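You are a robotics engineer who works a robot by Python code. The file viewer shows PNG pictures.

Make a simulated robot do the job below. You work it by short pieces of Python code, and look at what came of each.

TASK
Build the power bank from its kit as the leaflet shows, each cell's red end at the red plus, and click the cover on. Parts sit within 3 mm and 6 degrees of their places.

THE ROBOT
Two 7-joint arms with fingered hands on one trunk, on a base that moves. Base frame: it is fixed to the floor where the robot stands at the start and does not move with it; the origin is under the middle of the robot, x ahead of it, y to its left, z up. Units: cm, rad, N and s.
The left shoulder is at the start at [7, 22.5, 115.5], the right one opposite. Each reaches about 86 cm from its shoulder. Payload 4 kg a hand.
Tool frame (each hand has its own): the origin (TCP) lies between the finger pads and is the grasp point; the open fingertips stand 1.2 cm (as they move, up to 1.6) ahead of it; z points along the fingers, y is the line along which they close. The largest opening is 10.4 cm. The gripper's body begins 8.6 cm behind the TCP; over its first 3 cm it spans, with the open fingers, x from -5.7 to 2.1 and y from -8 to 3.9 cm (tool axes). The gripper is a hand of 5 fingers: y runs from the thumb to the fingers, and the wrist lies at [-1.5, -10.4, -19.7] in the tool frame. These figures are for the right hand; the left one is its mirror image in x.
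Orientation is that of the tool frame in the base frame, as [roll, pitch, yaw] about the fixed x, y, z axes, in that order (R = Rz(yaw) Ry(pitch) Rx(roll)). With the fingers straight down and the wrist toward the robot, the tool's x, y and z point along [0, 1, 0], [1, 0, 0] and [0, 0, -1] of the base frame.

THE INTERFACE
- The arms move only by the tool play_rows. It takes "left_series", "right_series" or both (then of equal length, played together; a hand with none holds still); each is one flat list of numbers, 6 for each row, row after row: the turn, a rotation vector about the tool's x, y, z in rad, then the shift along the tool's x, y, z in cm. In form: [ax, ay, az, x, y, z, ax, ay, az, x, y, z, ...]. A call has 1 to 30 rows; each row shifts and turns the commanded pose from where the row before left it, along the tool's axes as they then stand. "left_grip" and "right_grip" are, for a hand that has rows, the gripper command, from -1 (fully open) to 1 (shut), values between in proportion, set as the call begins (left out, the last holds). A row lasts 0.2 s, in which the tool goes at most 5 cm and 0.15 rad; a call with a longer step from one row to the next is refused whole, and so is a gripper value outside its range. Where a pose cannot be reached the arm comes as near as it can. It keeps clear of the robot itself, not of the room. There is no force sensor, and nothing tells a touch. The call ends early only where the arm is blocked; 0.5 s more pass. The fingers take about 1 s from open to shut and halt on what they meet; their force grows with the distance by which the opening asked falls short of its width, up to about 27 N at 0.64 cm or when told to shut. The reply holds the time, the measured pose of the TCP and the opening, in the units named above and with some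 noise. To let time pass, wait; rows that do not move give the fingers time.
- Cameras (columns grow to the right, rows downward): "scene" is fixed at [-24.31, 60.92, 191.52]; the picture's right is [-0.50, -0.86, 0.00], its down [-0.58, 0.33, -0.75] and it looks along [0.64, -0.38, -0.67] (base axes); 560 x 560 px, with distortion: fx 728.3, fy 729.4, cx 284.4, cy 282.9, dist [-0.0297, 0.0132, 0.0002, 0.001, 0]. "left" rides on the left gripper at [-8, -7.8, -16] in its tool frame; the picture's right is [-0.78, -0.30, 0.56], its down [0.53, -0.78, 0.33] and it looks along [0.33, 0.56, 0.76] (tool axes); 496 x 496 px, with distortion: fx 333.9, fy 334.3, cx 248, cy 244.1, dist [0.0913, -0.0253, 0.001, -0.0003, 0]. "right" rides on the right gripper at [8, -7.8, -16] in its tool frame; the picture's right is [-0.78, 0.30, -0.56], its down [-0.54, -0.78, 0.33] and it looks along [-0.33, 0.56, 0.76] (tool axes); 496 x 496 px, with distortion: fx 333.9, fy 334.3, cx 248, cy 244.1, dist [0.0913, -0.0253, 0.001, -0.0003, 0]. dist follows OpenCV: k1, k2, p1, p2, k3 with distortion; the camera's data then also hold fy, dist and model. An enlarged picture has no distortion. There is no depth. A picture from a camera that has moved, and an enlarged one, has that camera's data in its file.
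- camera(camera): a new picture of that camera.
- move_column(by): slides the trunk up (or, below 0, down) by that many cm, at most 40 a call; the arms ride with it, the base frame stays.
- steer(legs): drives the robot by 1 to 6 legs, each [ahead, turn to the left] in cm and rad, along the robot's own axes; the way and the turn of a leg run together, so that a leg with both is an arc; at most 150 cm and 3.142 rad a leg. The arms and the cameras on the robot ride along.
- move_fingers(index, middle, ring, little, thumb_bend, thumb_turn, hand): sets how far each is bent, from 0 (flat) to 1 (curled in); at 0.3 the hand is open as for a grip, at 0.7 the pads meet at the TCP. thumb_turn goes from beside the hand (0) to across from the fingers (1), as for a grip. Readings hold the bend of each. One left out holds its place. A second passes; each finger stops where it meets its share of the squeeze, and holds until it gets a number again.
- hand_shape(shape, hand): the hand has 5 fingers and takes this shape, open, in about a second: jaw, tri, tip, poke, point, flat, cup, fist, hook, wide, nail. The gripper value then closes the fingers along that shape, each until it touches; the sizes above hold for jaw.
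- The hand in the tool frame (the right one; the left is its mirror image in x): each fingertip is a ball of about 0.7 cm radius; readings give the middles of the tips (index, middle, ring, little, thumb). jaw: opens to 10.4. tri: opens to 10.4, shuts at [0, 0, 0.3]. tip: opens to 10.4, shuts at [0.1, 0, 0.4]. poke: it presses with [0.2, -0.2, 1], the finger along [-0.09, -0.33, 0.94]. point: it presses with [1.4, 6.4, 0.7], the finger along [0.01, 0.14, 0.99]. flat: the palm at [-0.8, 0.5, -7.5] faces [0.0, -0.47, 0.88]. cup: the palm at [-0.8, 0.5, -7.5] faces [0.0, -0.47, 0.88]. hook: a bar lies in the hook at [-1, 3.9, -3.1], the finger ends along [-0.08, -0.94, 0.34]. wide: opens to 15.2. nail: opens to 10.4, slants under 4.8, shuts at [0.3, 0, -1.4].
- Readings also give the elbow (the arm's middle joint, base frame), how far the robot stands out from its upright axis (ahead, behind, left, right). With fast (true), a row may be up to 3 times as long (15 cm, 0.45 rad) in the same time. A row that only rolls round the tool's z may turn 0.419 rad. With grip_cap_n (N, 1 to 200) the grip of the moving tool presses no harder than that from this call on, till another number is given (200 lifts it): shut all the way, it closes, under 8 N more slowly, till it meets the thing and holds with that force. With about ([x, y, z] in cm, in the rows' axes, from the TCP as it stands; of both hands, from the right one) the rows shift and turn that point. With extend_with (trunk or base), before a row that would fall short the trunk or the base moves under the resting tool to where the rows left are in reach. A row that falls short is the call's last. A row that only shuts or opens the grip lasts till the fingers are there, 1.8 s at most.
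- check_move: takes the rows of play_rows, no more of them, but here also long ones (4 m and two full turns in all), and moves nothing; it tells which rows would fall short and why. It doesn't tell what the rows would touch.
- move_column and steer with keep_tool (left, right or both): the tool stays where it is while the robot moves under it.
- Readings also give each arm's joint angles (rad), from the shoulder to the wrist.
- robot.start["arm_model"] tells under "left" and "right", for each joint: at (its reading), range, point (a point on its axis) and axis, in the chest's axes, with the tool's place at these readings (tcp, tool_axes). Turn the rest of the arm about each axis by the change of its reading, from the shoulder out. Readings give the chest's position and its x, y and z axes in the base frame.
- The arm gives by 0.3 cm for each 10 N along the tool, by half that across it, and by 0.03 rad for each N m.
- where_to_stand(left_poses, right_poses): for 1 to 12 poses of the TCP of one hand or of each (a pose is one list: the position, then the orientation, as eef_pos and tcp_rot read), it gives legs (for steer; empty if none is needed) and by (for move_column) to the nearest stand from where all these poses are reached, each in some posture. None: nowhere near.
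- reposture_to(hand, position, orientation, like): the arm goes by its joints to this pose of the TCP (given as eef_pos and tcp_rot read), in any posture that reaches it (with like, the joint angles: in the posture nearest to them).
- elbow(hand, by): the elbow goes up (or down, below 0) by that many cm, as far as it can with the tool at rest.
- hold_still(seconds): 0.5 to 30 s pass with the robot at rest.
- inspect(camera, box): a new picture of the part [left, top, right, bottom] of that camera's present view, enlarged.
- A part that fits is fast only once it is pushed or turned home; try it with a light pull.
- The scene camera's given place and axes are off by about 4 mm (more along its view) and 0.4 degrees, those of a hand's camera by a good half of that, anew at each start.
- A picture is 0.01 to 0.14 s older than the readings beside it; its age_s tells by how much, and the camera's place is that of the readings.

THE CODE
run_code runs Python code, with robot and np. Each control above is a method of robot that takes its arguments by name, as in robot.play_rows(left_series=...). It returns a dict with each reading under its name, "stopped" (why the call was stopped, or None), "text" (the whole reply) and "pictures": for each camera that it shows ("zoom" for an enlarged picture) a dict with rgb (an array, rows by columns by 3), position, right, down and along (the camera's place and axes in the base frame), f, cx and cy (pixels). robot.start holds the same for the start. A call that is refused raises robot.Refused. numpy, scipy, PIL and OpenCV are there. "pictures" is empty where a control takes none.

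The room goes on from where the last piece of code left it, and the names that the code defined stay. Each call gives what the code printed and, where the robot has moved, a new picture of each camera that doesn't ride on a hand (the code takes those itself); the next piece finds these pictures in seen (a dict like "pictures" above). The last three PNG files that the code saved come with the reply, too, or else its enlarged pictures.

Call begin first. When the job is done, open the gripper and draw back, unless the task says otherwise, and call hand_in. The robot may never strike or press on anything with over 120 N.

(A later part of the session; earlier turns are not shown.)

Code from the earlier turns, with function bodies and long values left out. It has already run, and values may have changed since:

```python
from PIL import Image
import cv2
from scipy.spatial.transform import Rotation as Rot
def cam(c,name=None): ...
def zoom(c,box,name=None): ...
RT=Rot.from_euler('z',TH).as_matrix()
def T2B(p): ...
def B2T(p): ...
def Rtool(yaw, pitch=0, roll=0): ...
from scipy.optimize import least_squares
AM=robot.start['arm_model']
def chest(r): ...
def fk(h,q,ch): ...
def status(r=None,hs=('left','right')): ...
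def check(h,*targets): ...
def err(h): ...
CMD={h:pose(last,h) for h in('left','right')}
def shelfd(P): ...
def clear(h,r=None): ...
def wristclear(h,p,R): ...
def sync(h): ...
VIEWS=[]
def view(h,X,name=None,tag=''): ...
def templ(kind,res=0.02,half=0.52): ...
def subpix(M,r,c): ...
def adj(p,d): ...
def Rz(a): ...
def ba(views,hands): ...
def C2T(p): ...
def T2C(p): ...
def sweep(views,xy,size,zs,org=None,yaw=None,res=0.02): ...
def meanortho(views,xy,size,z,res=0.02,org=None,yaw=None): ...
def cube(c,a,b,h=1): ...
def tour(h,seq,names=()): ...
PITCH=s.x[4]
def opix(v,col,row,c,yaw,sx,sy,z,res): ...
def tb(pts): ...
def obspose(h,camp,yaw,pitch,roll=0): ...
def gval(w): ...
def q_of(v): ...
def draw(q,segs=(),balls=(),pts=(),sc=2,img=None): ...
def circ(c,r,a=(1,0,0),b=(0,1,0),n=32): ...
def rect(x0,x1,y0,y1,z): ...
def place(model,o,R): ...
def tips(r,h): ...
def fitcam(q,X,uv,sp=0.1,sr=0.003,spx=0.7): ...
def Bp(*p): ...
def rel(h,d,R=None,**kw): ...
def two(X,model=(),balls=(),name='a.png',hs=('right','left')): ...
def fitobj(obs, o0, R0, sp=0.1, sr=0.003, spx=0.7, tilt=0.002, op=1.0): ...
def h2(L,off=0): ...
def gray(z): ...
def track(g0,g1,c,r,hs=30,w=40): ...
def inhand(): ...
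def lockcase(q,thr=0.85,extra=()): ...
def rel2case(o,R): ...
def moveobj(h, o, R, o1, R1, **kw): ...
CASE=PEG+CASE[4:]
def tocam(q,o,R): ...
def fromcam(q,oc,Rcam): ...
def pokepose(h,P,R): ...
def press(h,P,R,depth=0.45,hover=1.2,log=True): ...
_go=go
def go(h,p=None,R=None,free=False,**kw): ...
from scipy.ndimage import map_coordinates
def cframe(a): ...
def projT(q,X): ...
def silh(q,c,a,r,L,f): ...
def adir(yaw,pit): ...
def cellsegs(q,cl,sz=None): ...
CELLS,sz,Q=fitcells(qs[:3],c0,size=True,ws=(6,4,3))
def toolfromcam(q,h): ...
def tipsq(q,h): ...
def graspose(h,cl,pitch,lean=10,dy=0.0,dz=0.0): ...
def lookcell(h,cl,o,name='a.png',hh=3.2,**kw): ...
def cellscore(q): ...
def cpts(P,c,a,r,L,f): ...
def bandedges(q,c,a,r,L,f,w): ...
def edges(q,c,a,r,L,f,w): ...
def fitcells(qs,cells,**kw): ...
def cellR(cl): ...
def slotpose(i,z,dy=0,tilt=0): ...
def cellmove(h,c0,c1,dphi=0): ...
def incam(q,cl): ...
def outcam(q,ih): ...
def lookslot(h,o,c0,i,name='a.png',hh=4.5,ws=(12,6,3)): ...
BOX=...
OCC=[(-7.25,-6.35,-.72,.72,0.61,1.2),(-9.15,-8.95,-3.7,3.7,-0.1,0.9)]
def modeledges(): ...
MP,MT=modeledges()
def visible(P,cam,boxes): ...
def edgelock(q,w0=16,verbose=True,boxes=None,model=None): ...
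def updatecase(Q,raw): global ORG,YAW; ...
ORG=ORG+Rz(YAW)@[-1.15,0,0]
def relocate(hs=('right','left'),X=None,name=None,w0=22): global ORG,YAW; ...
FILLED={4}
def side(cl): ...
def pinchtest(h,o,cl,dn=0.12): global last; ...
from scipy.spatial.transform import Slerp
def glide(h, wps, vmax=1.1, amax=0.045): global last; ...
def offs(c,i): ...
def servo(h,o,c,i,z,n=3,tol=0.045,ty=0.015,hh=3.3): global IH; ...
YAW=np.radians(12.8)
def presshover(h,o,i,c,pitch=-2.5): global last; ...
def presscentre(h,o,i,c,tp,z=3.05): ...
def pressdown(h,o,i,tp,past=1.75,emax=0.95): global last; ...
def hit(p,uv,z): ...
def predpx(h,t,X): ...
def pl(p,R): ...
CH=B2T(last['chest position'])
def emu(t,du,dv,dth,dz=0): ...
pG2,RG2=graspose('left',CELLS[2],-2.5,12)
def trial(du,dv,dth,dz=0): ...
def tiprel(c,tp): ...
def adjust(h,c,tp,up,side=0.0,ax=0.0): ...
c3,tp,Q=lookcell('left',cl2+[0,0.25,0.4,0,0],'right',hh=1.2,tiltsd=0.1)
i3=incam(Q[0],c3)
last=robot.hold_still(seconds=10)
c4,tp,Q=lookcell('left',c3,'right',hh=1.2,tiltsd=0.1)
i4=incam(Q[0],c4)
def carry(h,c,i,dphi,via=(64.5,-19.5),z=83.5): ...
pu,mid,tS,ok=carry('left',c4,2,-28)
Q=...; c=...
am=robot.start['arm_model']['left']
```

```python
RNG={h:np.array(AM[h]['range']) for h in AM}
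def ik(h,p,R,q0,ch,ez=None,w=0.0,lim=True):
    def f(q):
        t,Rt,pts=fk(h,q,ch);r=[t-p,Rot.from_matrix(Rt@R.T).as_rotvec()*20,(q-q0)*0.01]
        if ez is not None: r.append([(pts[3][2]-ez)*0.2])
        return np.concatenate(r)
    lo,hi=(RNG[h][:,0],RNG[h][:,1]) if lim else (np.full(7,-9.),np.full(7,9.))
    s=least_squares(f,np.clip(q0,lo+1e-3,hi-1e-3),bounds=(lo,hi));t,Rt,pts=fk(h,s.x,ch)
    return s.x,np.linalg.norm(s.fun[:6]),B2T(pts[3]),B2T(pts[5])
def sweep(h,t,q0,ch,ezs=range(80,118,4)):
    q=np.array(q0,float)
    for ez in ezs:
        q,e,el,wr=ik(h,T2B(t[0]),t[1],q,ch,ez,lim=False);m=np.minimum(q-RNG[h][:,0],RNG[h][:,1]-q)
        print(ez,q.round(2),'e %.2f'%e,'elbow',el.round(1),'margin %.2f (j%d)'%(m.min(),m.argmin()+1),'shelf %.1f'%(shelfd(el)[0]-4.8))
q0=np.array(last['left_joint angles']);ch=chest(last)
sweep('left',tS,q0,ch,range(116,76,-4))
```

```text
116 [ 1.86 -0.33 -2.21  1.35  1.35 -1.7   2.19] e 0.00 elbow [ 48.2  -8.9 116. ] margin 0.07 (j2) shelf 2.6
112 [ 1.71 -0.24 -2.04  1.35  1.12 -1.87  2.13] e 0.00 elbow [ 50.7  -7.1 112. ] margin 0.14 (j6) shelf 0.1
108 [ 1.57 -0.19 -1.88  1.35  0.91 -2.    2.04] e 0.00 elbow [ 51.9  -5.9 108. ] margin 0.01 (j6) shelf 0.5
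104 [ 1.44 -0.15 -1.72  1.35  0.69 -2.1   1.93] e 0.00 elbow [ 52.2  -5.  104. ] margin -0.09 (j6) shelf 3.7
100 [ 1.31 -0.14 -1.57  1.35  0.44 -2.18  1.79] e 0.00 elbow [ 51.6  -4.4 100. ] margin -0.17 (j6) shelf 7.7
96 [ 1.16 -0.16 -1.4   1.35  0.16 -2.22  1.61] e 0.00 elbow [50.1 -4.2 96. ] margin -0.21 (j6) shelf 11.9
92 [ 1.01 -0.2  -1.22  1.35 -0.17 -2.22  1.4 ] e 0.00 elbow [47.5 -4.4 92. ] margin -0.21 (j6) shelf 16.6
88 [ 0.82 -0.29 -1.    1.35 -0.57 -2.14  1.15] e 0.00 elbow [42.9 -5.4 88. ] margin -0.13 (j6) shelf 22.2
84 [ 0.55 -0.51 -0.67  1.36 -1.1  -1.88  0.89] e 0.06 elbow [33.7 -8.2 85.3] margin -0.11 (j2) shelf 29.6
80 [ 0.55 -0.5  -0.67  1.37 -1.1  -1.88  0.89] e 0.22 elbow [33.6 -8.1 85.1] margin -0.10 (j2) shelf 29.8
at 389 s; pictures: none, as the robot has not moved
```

```python
p0,R0=CMD['left'];p0=B2T(p0)
def q6at(t,ez,ch,q=q0):
    q,e,el,wr=ik('left',T2B(t[0]),t[1],q,ch,ez,lim=False);return q.round(2),round(e,2),el.round(1)
print('now',q6at((p0,R0),104,ch))
for nm,t in [('up1',(p0+[0,0,1],R0)),('pitch+5',(p0,R0@Rot.from_euler('x',5,degrees=True).as_matrix())),('pitch-5',(p0,R0@Rot.from_euler('x',-5,degrees=True).as_matrix())),('lean-5',(p0,R0@Rot.from_euler('y',-5,degrees=True).as_matrix())),('yaw-5',(p0,Rz(np.radians(-5))@R0))]: print(nm,q6at(t,104,ch))
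def chs(du,dv,head,dz=0): return T2B(CH+[du,dv,dz]),RT@Rz(np.radians(head))
for a in [(-8,0,-22),(-12,0,-22),(-8,-8,-22),(0,-15,0),(0,-20,0),(0,-15,-10),(-5,-15,-10),(0,-25,0),(-5,-20,-10),(0,-20,-10)]:
    c_=chs(*a);print(a,[ (q6at(tS,ez,c_)[0][[1,3,5]].tolist(),q6at(tS,ez,c_)[2].tolist()) for ez in(96,102)],'pick',q6at((pG2,RG2),96,c_,np.array([1.06,.72,-.94,1.65,1.25,-1.3,-.5])))
```

```text
now (array([ 1.44, -0.1 , -1.76,  1.43,  0.7 , -2.03,  1.91]), np.float64(0.0), array([ 53.2,  -3.5, 104. ]))
up1 (array([ 1.44, -0.09, -1.73,  1.44,  0.68, -2.05,  1.89]), np.float64(0.0), array([ 53.3,  -3.3, 104. ]))
pitch+5 (array([ 1.44, -0.08, -1.71,  1.42,  0.75, -2.01,  1.89]), np.float64(0.0), array([ 53.5,  -2.9, 104. ]))
pitch-5 (array([ 1.45, -0.12, -1.81,  1.44,  0.65, -2.05,  1.94]), np.float64(0.0), array([ 52.8,  -4. , 104. ]))
lean-5 (array([ 1.45, -0.05, -1.76,  1.52,  0.67, -1.99,  1.98]), np.float64(0.0), array([ 54. ,  -2.1, 104. ]))
yaw-5 (array([ 1.45, -0.06, -1.76,  1.5 ,  0.66, -1.99,  1.87]), np.float64(0.0), array([ 53.8,  -2.4, 104. ]))
(-8, 0, -22) [([-0.15, 1.15, -2.01], [42.3, -3.5, 96.0]), ([-0.12, 1.15, -1.95], [44.6, -3.5, 102.0])] pick (array([ 0.95,  0.8 , -0.79,  1.36,  1.5 , -1.16, -0.95]), np.float64(0.0), array([44.7, 27.3, 96. ]))
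(-12, 0, -22) [([-0.17, 1.02, -1.89], [38.0, -4.0, 96.0]), ([-0.13, 1.01, -1.85], [40.5, -3.7, 102.0])] pick (array([ 1.01,  0.69, -0.73,  1.12,  1.46, -1.23, -1.09]), np.float64(0.0), array([42.2, 23.6, 96. ]))
(-8, -8, -22) [([0.12, 1.52, -2.12], [46.3, -3.6, 96.0]), ([0.14, 1.52, -2.05], [48.1, -3.8, 102.0])] pick (array([ 0.83,  0.93, -0.64,  1.37,  1.58, -1.22, -1.09]), np.float64(0.0), array([42.2, 23.6, 96. ]))
(0, -15, 0) [([-0.15, 1.63, -2.14], [47.1, -3.7, 96.0]), ([-0.16, 1.63, -2.07], [48.9, -4.0, 102.0])] pick (array([ 1.04,  0.66, -0.92,  1.36,  1.61, -1.25, -1.14]), np.float64(0.0), array([41.3, 22.1, 96. ]))
(0, -20, 0) [([0.0, 1.8, -2.16], [47.8, -3.8, 96.0]), ([-0.01, 1.8, -2.08], [49.7, -4.1, 102.0])] pick (array([ 1.  ,  0.72, -0.85,  1.32,  1.64, -1.31, -1.25]), np.float64(0.0), array([39.9, 18.7, 96. ]))
(0, -15, -10) [([0.04, 1.77, -2.25], [51.1, -4.4, 96.0]), ([0.03, 1.77, -2.16], [52.9, -4.9, 102.0])] pick (array([ 0.86,  0.92, -0.76,  1.54,  1.63, -1.22, -1.09]), np.float64(0.0), array([42.2, 23.7, 96. ]))
(-5, -15, -10) [([0.06, 1.65, -2.12], [46.2, -3.6, 96.0]), ([0.07, 1.65, -2.04], [48.1, -3.8, 102.0])] pick (array([ 0.96,  0.79, -0.76,  1.29,  1.61, -1.28, -1.21]), np.float64(0.0), array([40.4, 20.1, 96. ]))
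(0, -25, 0) [([0.15, 1.95, -2.16], [47.7, -3.8, 96.0]), ([0.14, 1.95, -2.08], [49.6, -4.1, 102.0])] pick (array([ 0.98,  0.76, -0.77,  1.26,  1.66, -1.38, -1.36]), np.float64(0.0), array([38.8, 14.9, 96. ]))
(-5, -20, -10) [([0.21, 1.82, -2.13], [46.7, -3.7, 96.0]), ([0.22, 1.82, -2.06], [48.5, -3.9, 102.0])] pick (array([ 0.92,  0.84, -0.68,  1.24,  1.64, -1.35, -1.31]), np.float64(0.0), array([39.2, 16.6, 96. ]))
(0, -20, -10) [([0.19, 1.94, -2.26], [51.7, -4.6, 96.0]), ([0.18, 1.94, -2.18], [53.5, -5.1, 102.0])] pick (array([ 0.78,  0.97, -0.64,  1.5 ,  1.68, -1.28, -1.2 ]), np.float64(0.0), array([40.5, 20.2, 96. ]))
at 389 s; pictures: none, as the robot has not moved
```

```python
IH=incam(Q[0],c);cc=c.copy()
for tgt in [np.r_[c[:3]+[0,0,0.5],c[3],np.radians(-2)],np.r_[c[:3]+[0,0,1.1],c[3]-np.radians(4),np.radians(1)],np.r_[c[:3]+[0.3,0.5,1.7],c[3]-np.radians(14),np.radians(1)]]:
    t=cellmove('left',cc,tgt);print(check('left',t).split('\n')[0])
    _go('left',*t,step=0.25,astep=0.03);cc=tgt
    print(last['stopped'],last['left_width'],last['left_joint angles'],B2T(last['left_elbow']),clear('left'),err('left'))
    if last['stopped'] or clear('left')<1.5: break
c,Q=lookslot('left','right',None,2);print('slip',incam(Q[0],c)[0]-IH[0])
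```

```text
every row is in reach
None 1.3 [1.456, -0.047, -1.761, 1.529, 0.689, -2.0, 2.023] [ 54.39   -2.081 104.48 ] 2.5 (array([ 0.111,  0.034, -0.061]), array([ 0.225,  0.178, -0.13 ]))
every row is in reach
STOPPED stopped in row 3 (left hand): the arm was blocked; the commanded pose is now the measured one
stopped in row 3 (left hand): the arm was blocked; the commanded pose is now the measured one 1.42 [1.497, -0.012, -1.787, 1.627, 0.71, -1.948, 2.063] [ 54.654  -1.14  105.58 ] 1.4 (array([0., 0., 0.]), array([0., 0., 0.]))
edgelock shift [ -3. -12.] pts 757 of 945 med res 0.57 [ 0.08   0.315 -0.241] [ 0.175 -0.184 -0.027]
edgelock shift [-3.  4.] pts 524 of 599 med res 0.52 [ 0.059 -0.096 -0.013] [0.055 0.064 0.006]
edge pts [(0, 0, 35), (1, 0, 52)] median res 0.23
cell in case [-1.388  1.178  3.008] yaw,tilt [-10.68    6.062] in-hand predicted [-1.41   1.172  3.069]
slip [0.033 0.025 0.05 ]
at 392 s; pictures: scene, a.png
```

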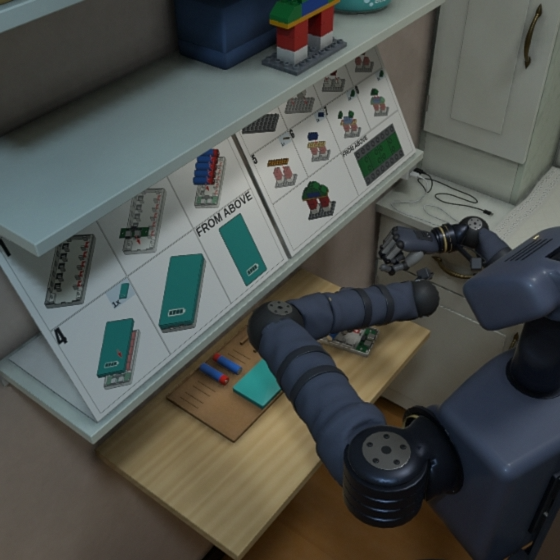

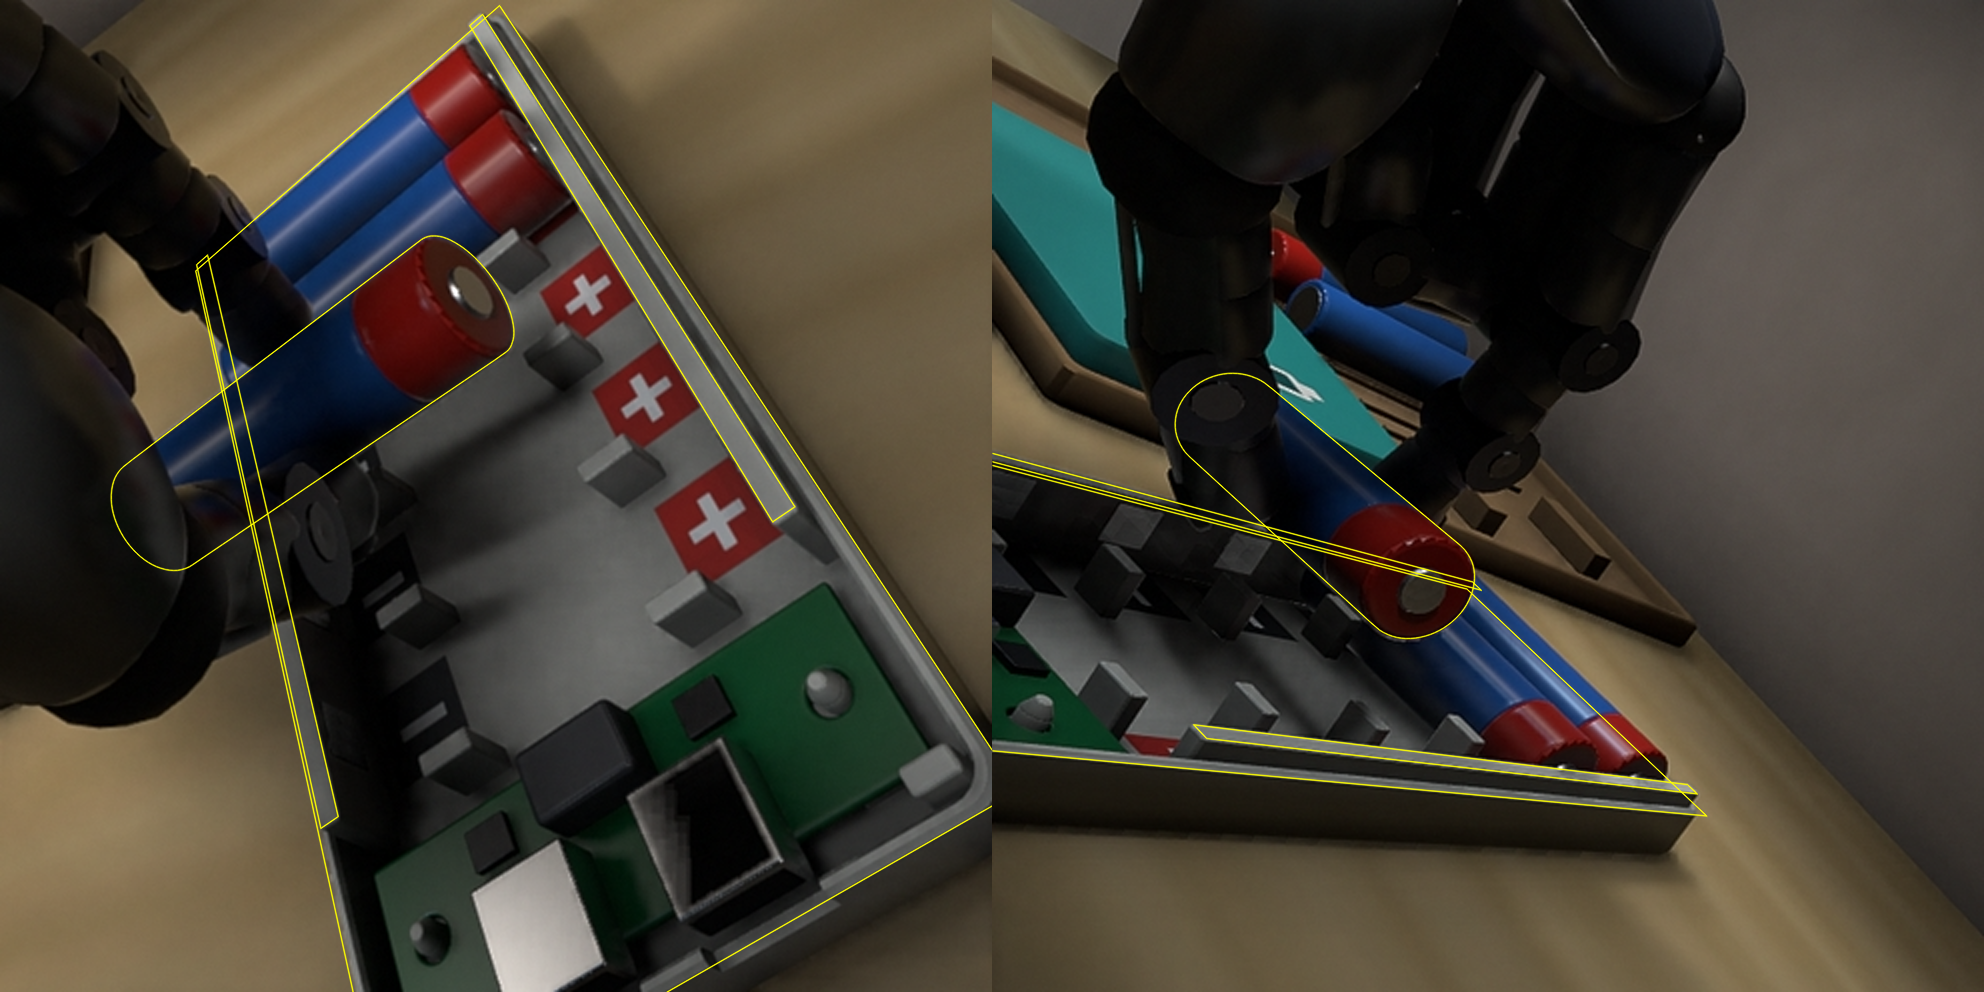

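```python
status()
last=robot.steer(legs=[[-8,0]]);print(last['stopped']);status();print(clear('left'))
sync('left');sync('right')
```

```text
left tcp [ 57.785 -27.055  83.87 ] yaw 5.7 z [0.308, 0.108, -0.945] w 1.42 wrist [ 41.613 -28.795  99.184] elbow [ 53.735  -1.003 105.933] q [1.497, -0.012, -1.787, 1.627, 0.71, -1.948, 2.063]
right tcp [ 59.201 -45.024  86.13 ] yaw 49.1 z [0.474, 0.533, -0.701] w 0.01 wrist [ 45.944 -62.021  92.407] elbow [ 17.633 -50.529  86.816] q [0.634, 0.557, -0.265, 1.251, 1.963, -1.241, -1.283]
base [11.03, 0.2, 0.003] chest [  9.194  -4.323 108.33 ] stopped stopped in row 3 (left hand): the arm was blocked; the commanded pose is now the measured one t 391.9
None
left tcp [ 51.269 -23.95   83.17 ] yaw 5.8 z [0.295, 0.111, -0.949] w 1.31 wrist [ 35.31  -25.765  98.884] elbow [ 47.428   2.051 105.542] q [1.497, -0.012, -1.787, 1.627, 0.71, -1.948, 2.063]
right tcp [ 52.672 -41.87   85.45 ] yaw 48.6 z [0.465, 0.536, -0.705] w 0.01 wrist [ 39.654 -58.986  91.981] elbow [ 11.255 -47.546  86.749] q [0.634, 0.557, -0.265, 1.25, 1.963, -1.241, -1.283]
base [3.28, 0.15, 0.003] chest [  2.927  -1.398 108.43 ] stopped None t 393.6
5.5
at 394 s; pictures: scene
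```

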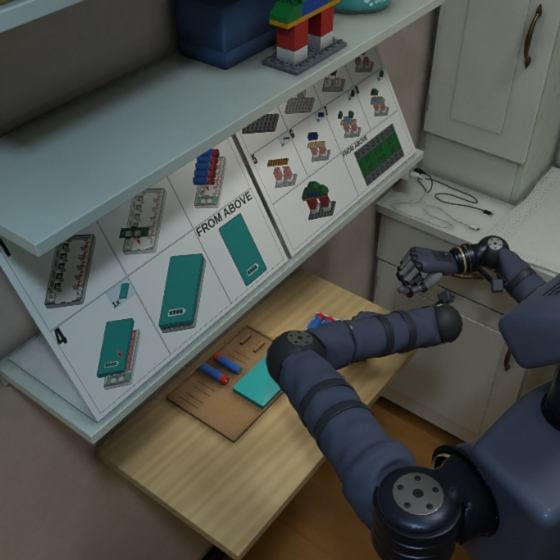

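```python
c,Q=lookslot('left','right',None,2) if False else (None,None)
qP=np.array([1.06,.72,-.94,1.65,1.25,-1.3,-.5])
tS2=(C2T([-0.4,0,2.3]),Rtool(12.8,-20,12.7));tS1=(C2T([-2.6,0,2.3]),Rtool(12.8,-20,6))
for a in [(-10,0,-22,0),(-12,0,-22,0),(-14,-3,-22,0),(-14,-6,-22,0),(-16,-6,-22,0),(-14,-10,-22,0),(-16,-10,-22,0),(-14,-6,-22,6),(-14,-6,-22,-6),(-14,-6,-30,0),(-10,-10,-10,0)]:
    c_=chs(*a);print(a,[q6at(t,ez,c_)[0][[1,3,5]].tolist()+[q6at(t,ez,c_)[2][0]] for t in(tS2,tS1) for ez in(98,)],'pick',q6at((pG2,RG2),96,c_,qP)[0][[1,3,5]],q6at((pG2,RG2),96,c_,qP)[1])
```

```text
(-10, 0, -22, 0) [[-0.14, 1.06, -1.92, np.float64(41.3)], [-0.07, 1.24, -1.93, np.float64(42.4)]] pick [ 0.75  1.25 -1.19] 0.0
(-12, 0, -22, 0) [[-0.14, 0.99, -1.86, np.float64(39.1)], [-0.07, 1.18, -1.88, np.float64(40.4)]] pick [ 0.69  1.12 -1.23] 0.0
(-14, -3, -22, 0) [[-0.04, 1.09, -1.86, np.float64(38.9)], [0.03, 1.27, -1.87, np.float64(39.9)]] pick [ 0.66  1.   -1.3 ] 0.0
(-14, -6, -22, 0) [[0.07, 1.24, -1.9, np.float64(40.4)], [0.13, 1.4, -1.9, np.float64(41.1)]] pick [ 0.71  1.01 -1.32] 0.0
(-16, -6, -22, 0) [[0.06, 1.16, -1.84, np.float64(38.3)], [0.13, 1.34, -1.85, np.float64(39.0)]] pick [ 0.6   0.85 -1.39] 0.0
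(-14, -10, -22, 0) [[0.2, 1.4, -1.93, np.float64(41.7)], [0.25, 1.56, -1.93, np.float64(42.1)]] pick [ 0.76  1.   -1.36] 0.0
(-16, -10, -22, 0) [[0.19, 1.34, -1.88, np.float64(39.6)], [0.25, 1.5, -1.87, np.float64(40.1)]] pick [ 0.65  0.83 -1.44] 0.0
(-14, -6, -22, 6) [[0.01, 1.14, -1.81, np.float64(37.2)], [0.09, 1.31, -1.82, np.float64(38.1)]] pick [ 0.43  0.92 -1.49] 0.0
(-14, -6, -22, -6) [[0.09, 1.29, -1.94, np.float64(42.0)], [0.15, 1.45, -1.93, np.float64(42.6)]] pick [ 0.83  1.04 -1.26] 0.0
(-14, -6, -30, 0) [[0.28, 1.41, -1.98, np.float64(43.6)], [0.33, 1.56, -1.98, np.float64(44.0)]] pick [ 0.94  1.16 -1.29] 0.0
(-10, -10, -10, 0) [[-0.09, 1.29, -1.91, np.float64(40.7)], [-0.03, 1.45, -1.91, np.float64(41.3)]] pick [ 0.54  1.   -1.34] 0.0
at 394 s; pictures: none, as the robot has not moved
```

```python
for a in [(-12,4.8,-22,0),(-12,4.8,-30,0),(-14,5.7,-30,0),(-14,5.7,-35,0),(-16,6.5,-35,0),(-14,0,-25,0),(-14,-2,-24,0)]:
    c_=chs(*a);print(a,[q6at(t,ez,c_)[0][[1,3,5]].tolist()+[float(q6at(t,ez,c_)[2][0])] for t in(tS2,tS1) for ez in(98,)],'pick',q6at((pG2,RG2),96,c_,qP)[0][[1,3,5]],q6at((pG2,RG2),96,c_,qP)[1])
p=cam('left','a.png')
```

```text
(-12, 4.8, -22, 0) [[-0.4, 0.61, -1.71, 33.6], [-0.26, 0.89, -1.79, 36.8]] pick [ 0.59  1.08 -1.2 ] 0.0
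(-12, 4.8, -30, 0) [[-0.11, 0.92, -1.88, 39.6], [-0.03, 1.12, -1.9, 41.2]] pick [ 0.82  1.25 -1.17] 0.0
(-14, 5.7, -30, 0) [[-0.17, 0.76, -1.79, 36.2], [-0.07, 1.0, -1.83, 38.4]] pick [ 0.75  1.12 -1.2 ] 0.0
(-14, 5.7, -35, 0) [[-0.0, 0.94, -1.88, 39.5], [0.08, 1.14, -1.9, 41.0]] pick [ 0.89  1.22 -1.18] 0.0
(-16, 6.5, -35, 0) [[-0.06, 0.79, -1.79, 36.3], [0.04, 1.02, -1.83, 38.3]] pick [ 0.81  1.08 -1.22] 0.0
(-14, 0, -25, 0) [[-0.07, 1.0, -1.85, 38.5], [0.01, 1.19, -1.87, 39.8]] pick [ 0.71  1.06 -1.26] 0.0
(-14, -2, -24, 0) [[-0.02, 1.08, -1.87, 39.3], [0.05, 1.27, -1.88, 40.3]] pick [ 0.71  1.05 -1.28] 0.0
at 394 s; pictures: a.png
```

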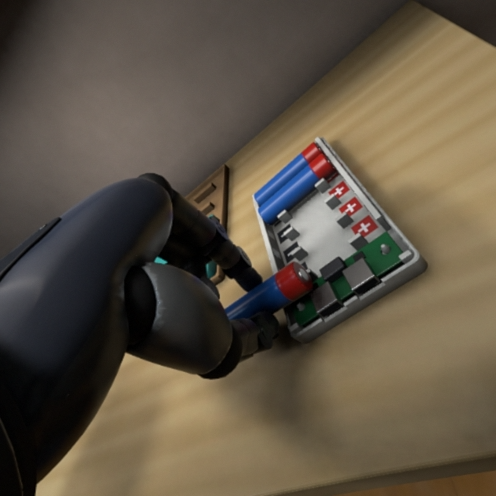

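```python
def shelfd(P):
    P=np.atleast_2d(P);du=np.maximum(54.8-P[:,0],0);dz=np.maximum(110.3-P[:,2],0);return np.hypot(du,dz)
last=robot.move_column(by=1.5)
last=robot.steer(legs=[[-7,0],[0,-0.16]],keep_tool='both');print(last['stopped']);status();print(clear('left'))
sync('left');sync('right');CH2=B2T(last['chest position'])
```

```text
None
left tcp [ 51.206 -24.022  84.64 ] yaw 5.8 z [0.295, 0.106, -0.95] w 1.31 wrist [ 35.245 -25.491 100.525] elbow [ 44.172   3.433 107.5  ] q [1.504, 0.188, -1.78, 1.557, 0.686, -1.859, 1.993]
right tcp [ 52.682 -41.744  87.03 ] yaw 48.6 z [0.466, 0.536, -0.704] w 0.01 wrist [ 39.76  -58.709  93.621] elbow [ 15.055 -40.979  99.949] q [1.201, 0.141, -0.408, 0.243, 1.888, -1.431, -1.698]
base [-4.1, 0.04, -0.156] chest [ -3.626   1.517 110.09 ] stopped None t 398.7
6.2
at 399 s; pictures: scene
```

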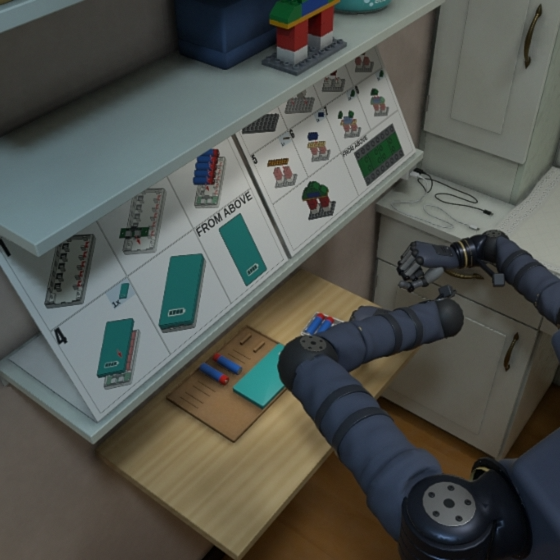

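```python
for cp,yw,pt in [((30,-48,91),38,-45),((30,-48,91),45,-42),((32,-49,91),45,-42)]:
    t=obspose('right',cp,yw,pt);print(t[0],wristclear('right',*t)[0],predpx('right',t,[C2T([0,0,1]),C2T([-4.4,0,1]),CELLS[2][:3]]),check('right',t).split('\n')[0])
tOR=obspose('right',(31,-49,91),45,-42)
go('right',*tOR,step=1.5,free=True)
last=robot.elbow(hand='left',by=-10);status();print(clear('left'),err('left'))
```

```text
[ 48.187 -43.943  85.202] [ 32.338 -58.229  91.778] ([[148.0, 224.0], [126.0, 224.0], [97.0, 142.0]], [36.8, 32.9, 61.7]) every row is in reach
[ 47.326 -41.988  84.329] [ 33.601 -57.834  92.01 ] ([[192.0, 233.0], [172.0, 232.0], [148.0, 154.0]], [36.9, 33.0, 61.7]) every row is in reach
[ 49.326 -42.988  84.329] [ 35.601 -58.834  92.01 ] ([[175.0, 224.0], [152.0, 222.0], [137.0, 147.0]], [35.9, 32.1, 61.1]) every row is in reach
left tcp [ 51.235 -23.979  84.65 ] yaw 5.9 z [0.292, 0.108, -0.95] w 1.31 wrist [ 35.315 -25.61  100.625] elbow [42.644  4.528 98.89 ] q [1.21, 0.195, -1.408, 1.555, 0.286, -2.002, 1.703]
right tcp [ 48.366 -42.887  84.34 ] yaw 45.3 z [0.464, 0.48, -0.745] w 0.01 wrist [ 34.665 -58.962  92.083] elbow [  7.994 -43.045  92.314] q [0.916, 0.307, -0.4, 0.778, 1.857, -1.316, -1.463]
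base [-4.1, 0.04, -0.156] chest [ -3.633   1.422 110.14 ] stopped None t 401.0
11.9 (array([0.029, 0.042, 0.01 ]), array([0.099, 0.128, 0.066]))
at 401 s; pictures: scene
```

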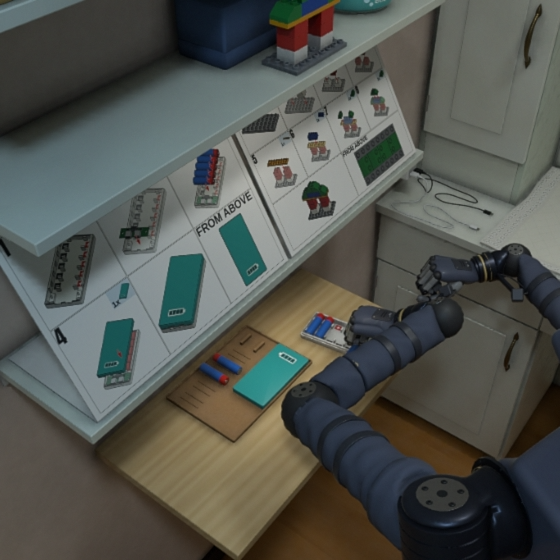

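```python
def held(h):
    p=cam(h);view(h,cube(B2T(CMD[h][0]),3,3,3),None,'x');return outcam(q_of(VIEWS[-1]),IH)
def sglide(h,t,n=3,mc=3.0):
    p0,R0=B2T(CMD[h][0]),CMD[h][1];sl=Slerp([0,1],Rot.from_matrix([R0,t[1]]))
    for k in range(1,n+1):
        glide(h,[(p0+(t[0]-p0)*k/n,sl(k/n).as_matrix())])
        if last['stopped'] or clear(h)<mc: print('halt');return False
    return True
c=held('left');print(c)
tS=cellmove('left',c,slotpose(2,3.6),0);print(T2C(tS[0]),Rot.from_matrix(Rtool(np.degrees(YAW)).T@tS[1]).as_euler('XYZ',degrees=True))
t=check('left',tS,(tS[0]-[0,0,2],tS[1])).split('\n')[0];print(t)
if t.startswith('every'):
    sglide('left',tS,2);status(hs=['left'])
    c,Q=lookslot('left','right',None,2);print('slip',incam(Q[0],c)[0]-IH[0])
```

```text
[ 51.545 -23.981  84.201  -1.466   0.011]
[-0.341 -0.01   4.039] [-17.775   4.867   0.346]
every row is in reach
glide left 1.31 clear 12.0 elbow [41.984  2.621 99.55 ] [0.027 0.164 0.204] [-0.21   0.074 -0.008]
glide left 1.3 clear 11.4 elbow [ 40.709  -0.607 100.69 ] [-0.042  0.173  0.238] [ 0.234  0.071 -0.148]
left tcp [ 59.127 -27.812  84.57 ] yaw 12.2 z [0.277, 0.153, -0.949] w 1.3 wrist [ 43.43  -31.62  100.284] elbow [ 40.492  -0.698 100.702] q [1.269, 0.026, -1.368, 1.042, 0.271, -1.792, 1.613]
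base [-4.1, 0.04, -0.156] chest [ -3.631   1.4   110.13 ] stopped None t 404.8
edgelock shift [-16.  12.] pts 381 of 857 med res 0.95 [-0.018 -0.015 -0.03 ] [ 0.832  1.283 -0.161]
edgelock shift [-13. -16.] pts 322 of 783 med res 0.84 [ 0.008  0.248 -0.326] [-0.317  0.707  0.06 ]
edge pts [(0, 0, 27), (1, 0, 76)] median res 0.30
cell in case [ 0.09  -0.379  3.508] yaw,tilt [-2.231  0.501] in-hand predicted [-0.069 -0.469  3.742]
slip [0.062 0.078 0.278]
at 405 s; pictures: scene, a.png
```

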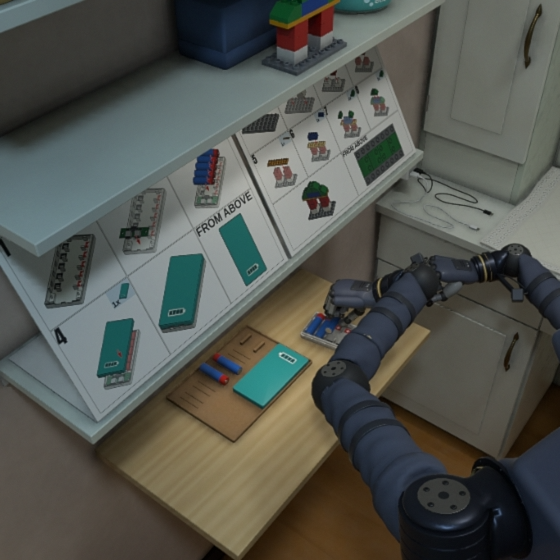

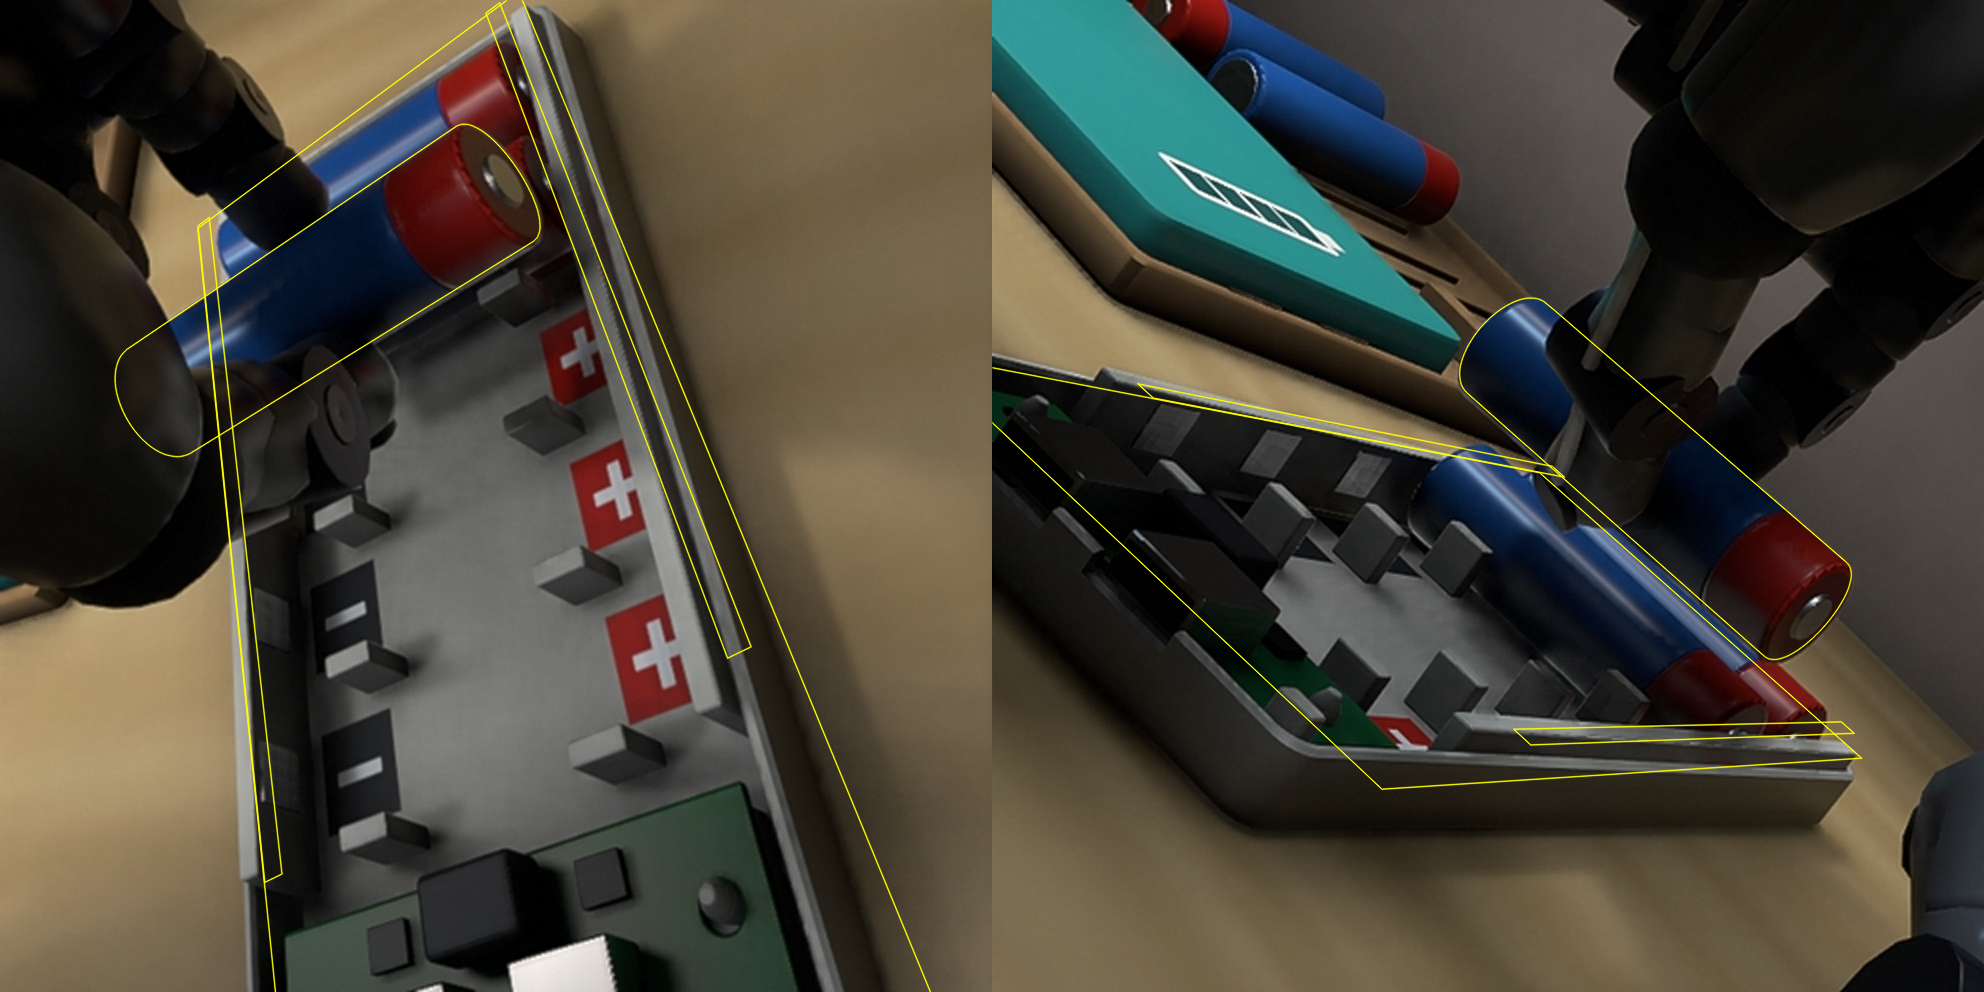

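```python
def casesearch(raw,dx=2.0,dy=2.0,da=12):
    global ORG,YAW
    occ=BOX+OCC+[((i-2)*PITCH-0.85,(i-2)*PITCH+0.85,-3.25,3.25,0.2,1.7) for i in FILLED];data=[]
    for q in raw:
        ok=visible(MP,T2C(B2T(q['position'])),occ)
        im=cv2.GaussianBlur(np.log(q['rgb'].astype(np.float32)+20),(0,0),1.6);gx=cv2.Sobel(im,cv2.CV_32F,1,0)/8;gy=cv2.Sobel(im,cv2.CV_32F,0,1)/8
        data.append((q,MP[ok][::2],MT[ok][::2],gx.mean(2),gy.mean(2)))
    def score(o,yw):
        s=[]
        for q,mp,mt,gx,gy in data:
            X=o+mp@Rz(yw).T;uv=projT(q,X);d=projT(q,X+0.01*mt@Rz(yw).T)-uv;N=np.c_[d[:,1],-d[:,0]];N/=np.linalg.norm(N,axis=1)[:,None]
            g=abs(map_coordinates(gx,[uv[:,1],uv[:,0]],order=1)*N[:,0]+map_coordinates(gy,[uv[:,1],uv[:,0]],order=1)*N[:,1]);s.append(np.sqrt(g.clip(0,0.07)).mean())
        return s
    G=[(a,b,c) for a in np.arange(-dx,dx+.01,0.2) for b in np.arange(-dy,dy+.01,0.15) for c in np.arange(-da,da+.01,1.5)]
    S=np.array([score(ORG+[a,b,0],YAW+np.radians(c)) for a,b,c in G])
    for j in range(len(raw)): print('view',j,[(np.round(G[k],2).tolist(),round(float(S[k,j]),3)) for k in np.argsort(-S[:,j])[:3]])
    k=S.sum(1).argmax();print('joint',G[k]);return ORG+[G[k][0],G[k][1],0],YAW+np.radians(G[k][2])
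X=[C2T([x,y,z]) for x in(-10,7) for y in(-4.9,4.9) for z in(0,1.5)];raw=[]
for h in('left','right'): view(h,X,None,'x');raw.append(q_of(VIEWS[-1]))
o_,y_=casesearch(raw);print(o_,np.degrees(y_))
Image.fromarray(np.hstack([draw(q,place(CASE[4:7],o_,Rz(y_))) for q in raw])).save('a.png')
```

```text
view 0 [([-0.4, 0.55, -3.0], 0.21), ([-0.4, 0.55, -4.5], 0.203), ([-0.2, 0.55, -3.0], 0.201)]
view 1 [([-0.6, 0.4, -4.5], 0.23), ([-0.6, 0.4, -3.0], 0.23), ([-0.8, 0.4, -3.0], 0.228)]
joint (np.float64(-0.40000000000000036), np.float64(0.5499999999999985), np.float64(-3.0))
[ 59.1   -27.35   80.293] 9.8
at 405 s; pictures: a.png
```

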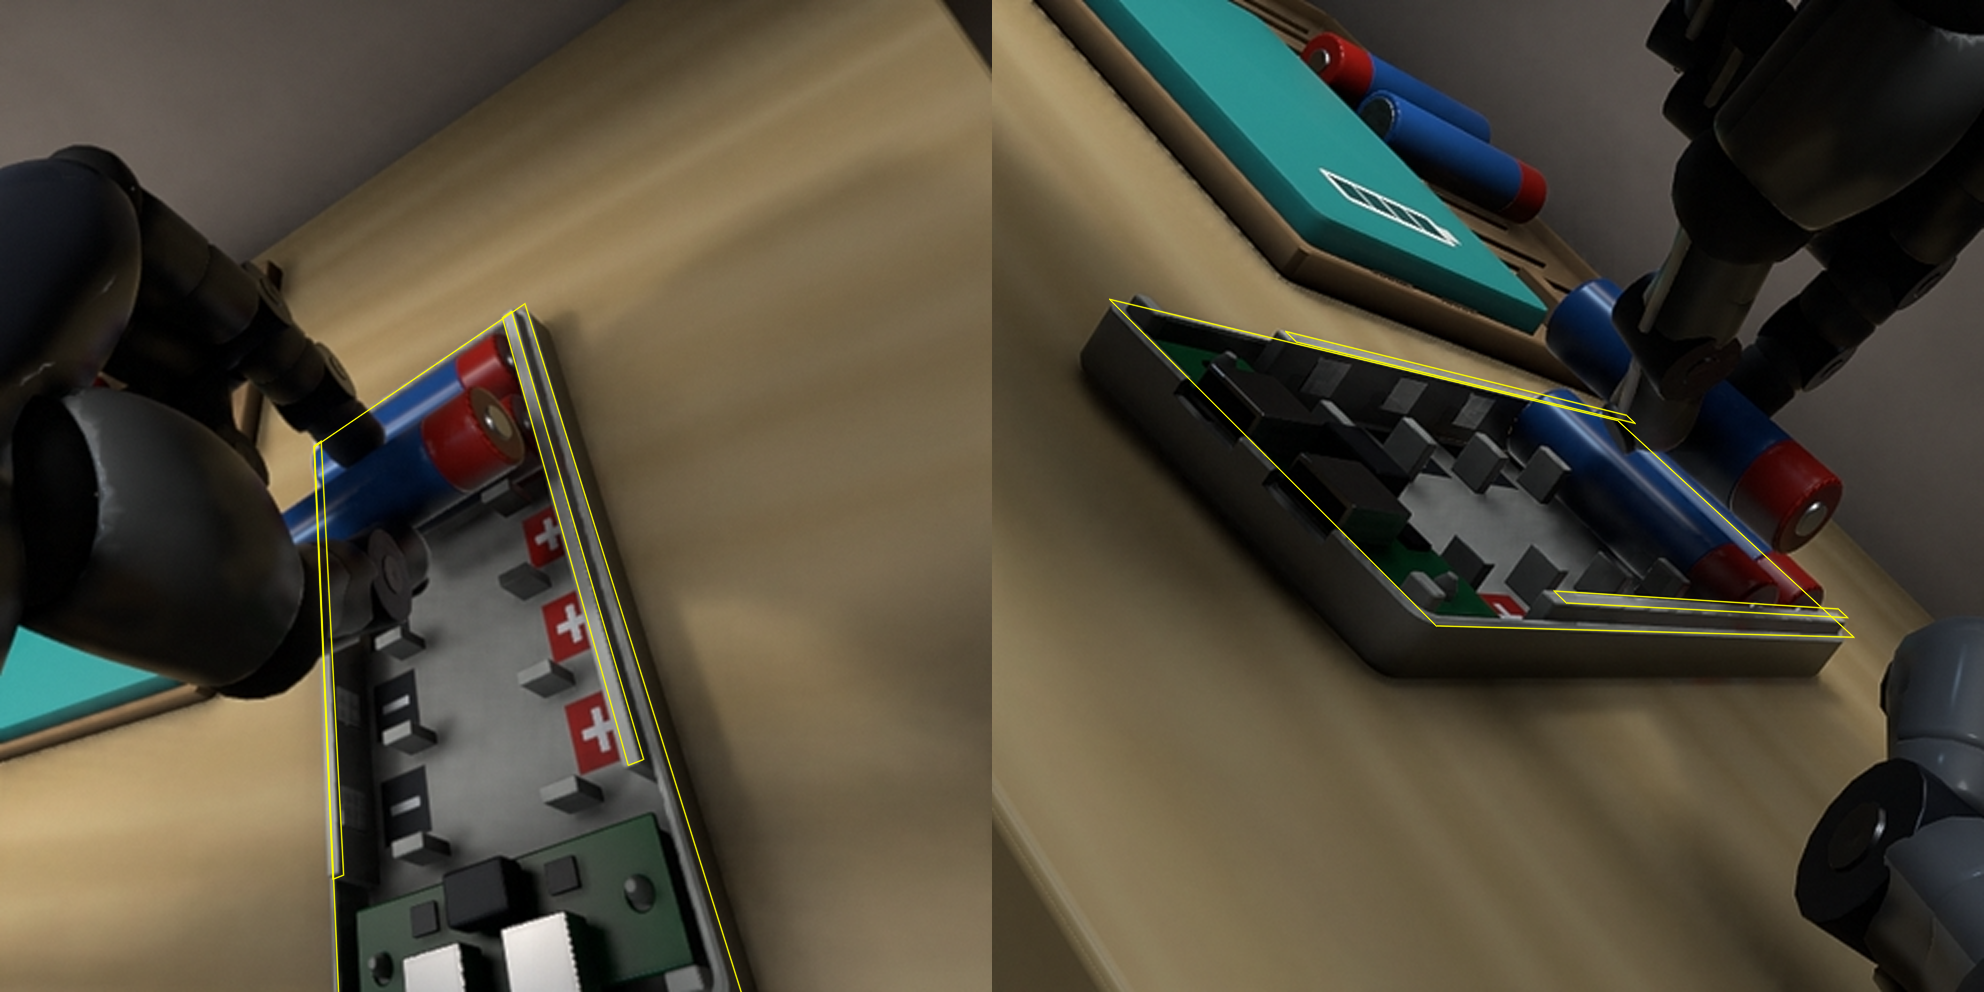

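```python
ORG[:2]=[59.0,-27.42];YAW=np.radians(9.3)
Q=relocate(hs=('left','right'),w0=10);print(ORG,np.degrees(YAW))
c,Q=lookslot('left','right',c,2);print('slip',incam(Q[0],c)[0]-IH[0])
```

```text
case from views [[ 59.124 -27.36   80.344]
 [ 58.869 -27.464  80.275]] [9.1  9.21]
edgelock shift [-3. -4.] pts 678 of 763 med res 0.48 [ 0.089  0.096 -0.089] [-0.019 -0.075 -0.035]
edgelock shift [-3.  0.] pts 650 of 734 med res 0.52 [-0.055  0.05   0.103] [ 0.136  0.142 -0.038]
case from views [[ 59.126 -27.359  80.342]
 [ 58.88  -27.459  80.273]] [9.086 9.173]
[ 59.003 -27.409  80.293] 9.129604289496214
edgelock shift [-3. -5.] pts 670 of 754 med res 0.51 [ 0.105  0.089 -0.067] [-0.04  -0.104  0.012]
edgelock shift [-3.  0.] pts 654 of 742 med res 0.54 [-0.042  0.032  0.113] [ 0.109  0.13  -0.05 ]
edge pts [(0, 0, 23), (1, 0, 22)] median res 0.75
cell in case [ 0.312 -1.156  3.647] yaw,tilt [ 7.179 -1.526] in-hand predicted [ 0.526 -0.936  3.508]
slip [ 0.513 -0.376  0.016]
at 405 s; pictures: a.png
```

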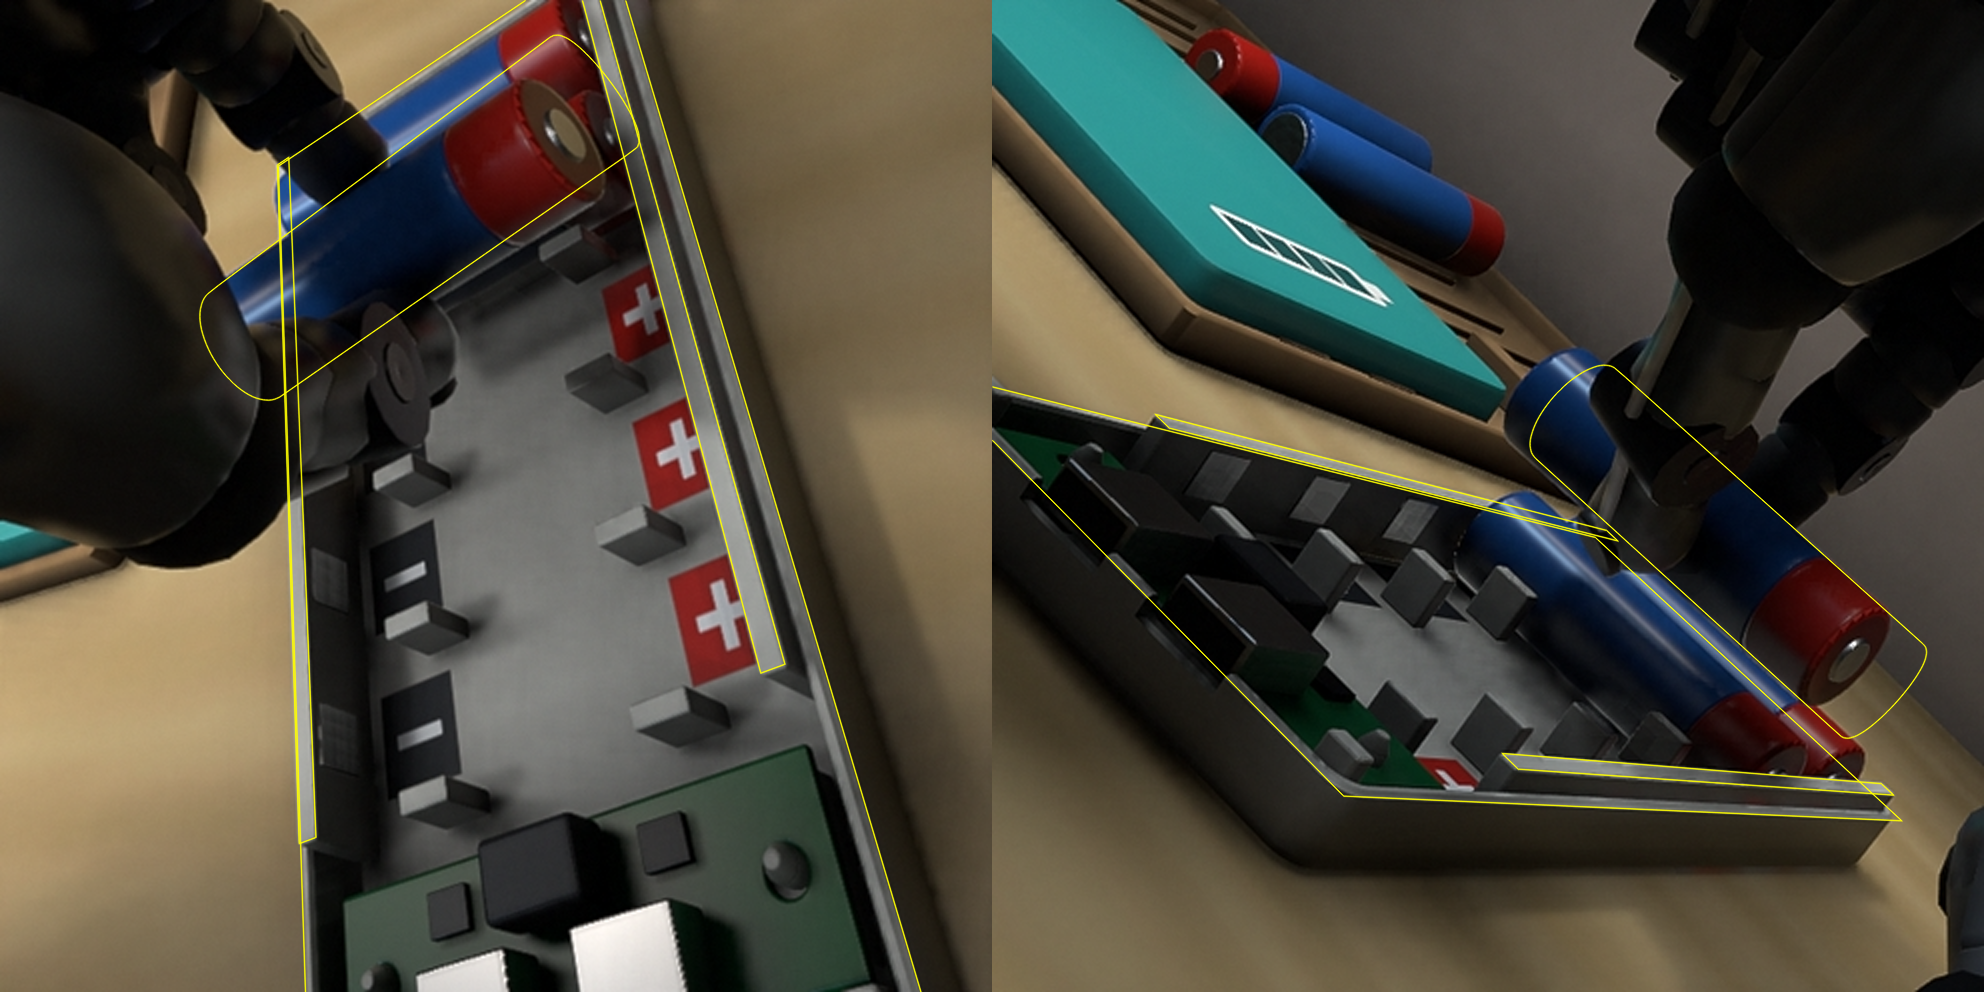

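```python
c,Q=lookslot('left','right',None,2);print('slip',incam(Q[0],c)[0]-IH[0])
tp=tipsq(Q[0],'left');print([T2C(t)-T2C(c[:3]) for t in tp])
```

```text
edgelock shift [-3. -5.] pts 672 of 754 med res 0.50 [ 0.097  0.079 -0.069] [-0.065 -0.086  0.001]
edgelock shift [-3.  0.] pts 655 of 742 med res 0.51 [-0.04   0.036  0.12 ] [ 0.115  0.125 -0.051]
edge pts [(0, 0, 23), (1, 0, 74)] median res 0.15
cell in case [ 0.216 -0.536  3.632] yaw,tilt [0.432 0.562] in-hand predicted [ 0.068 -0.596  3.821]
slip [0.082 0.026 0.233]
[array([1.137, 0.011, 0.585]), array([-1.731,  0.008, -0.144])]
at 405 s; pictures: a.png
```

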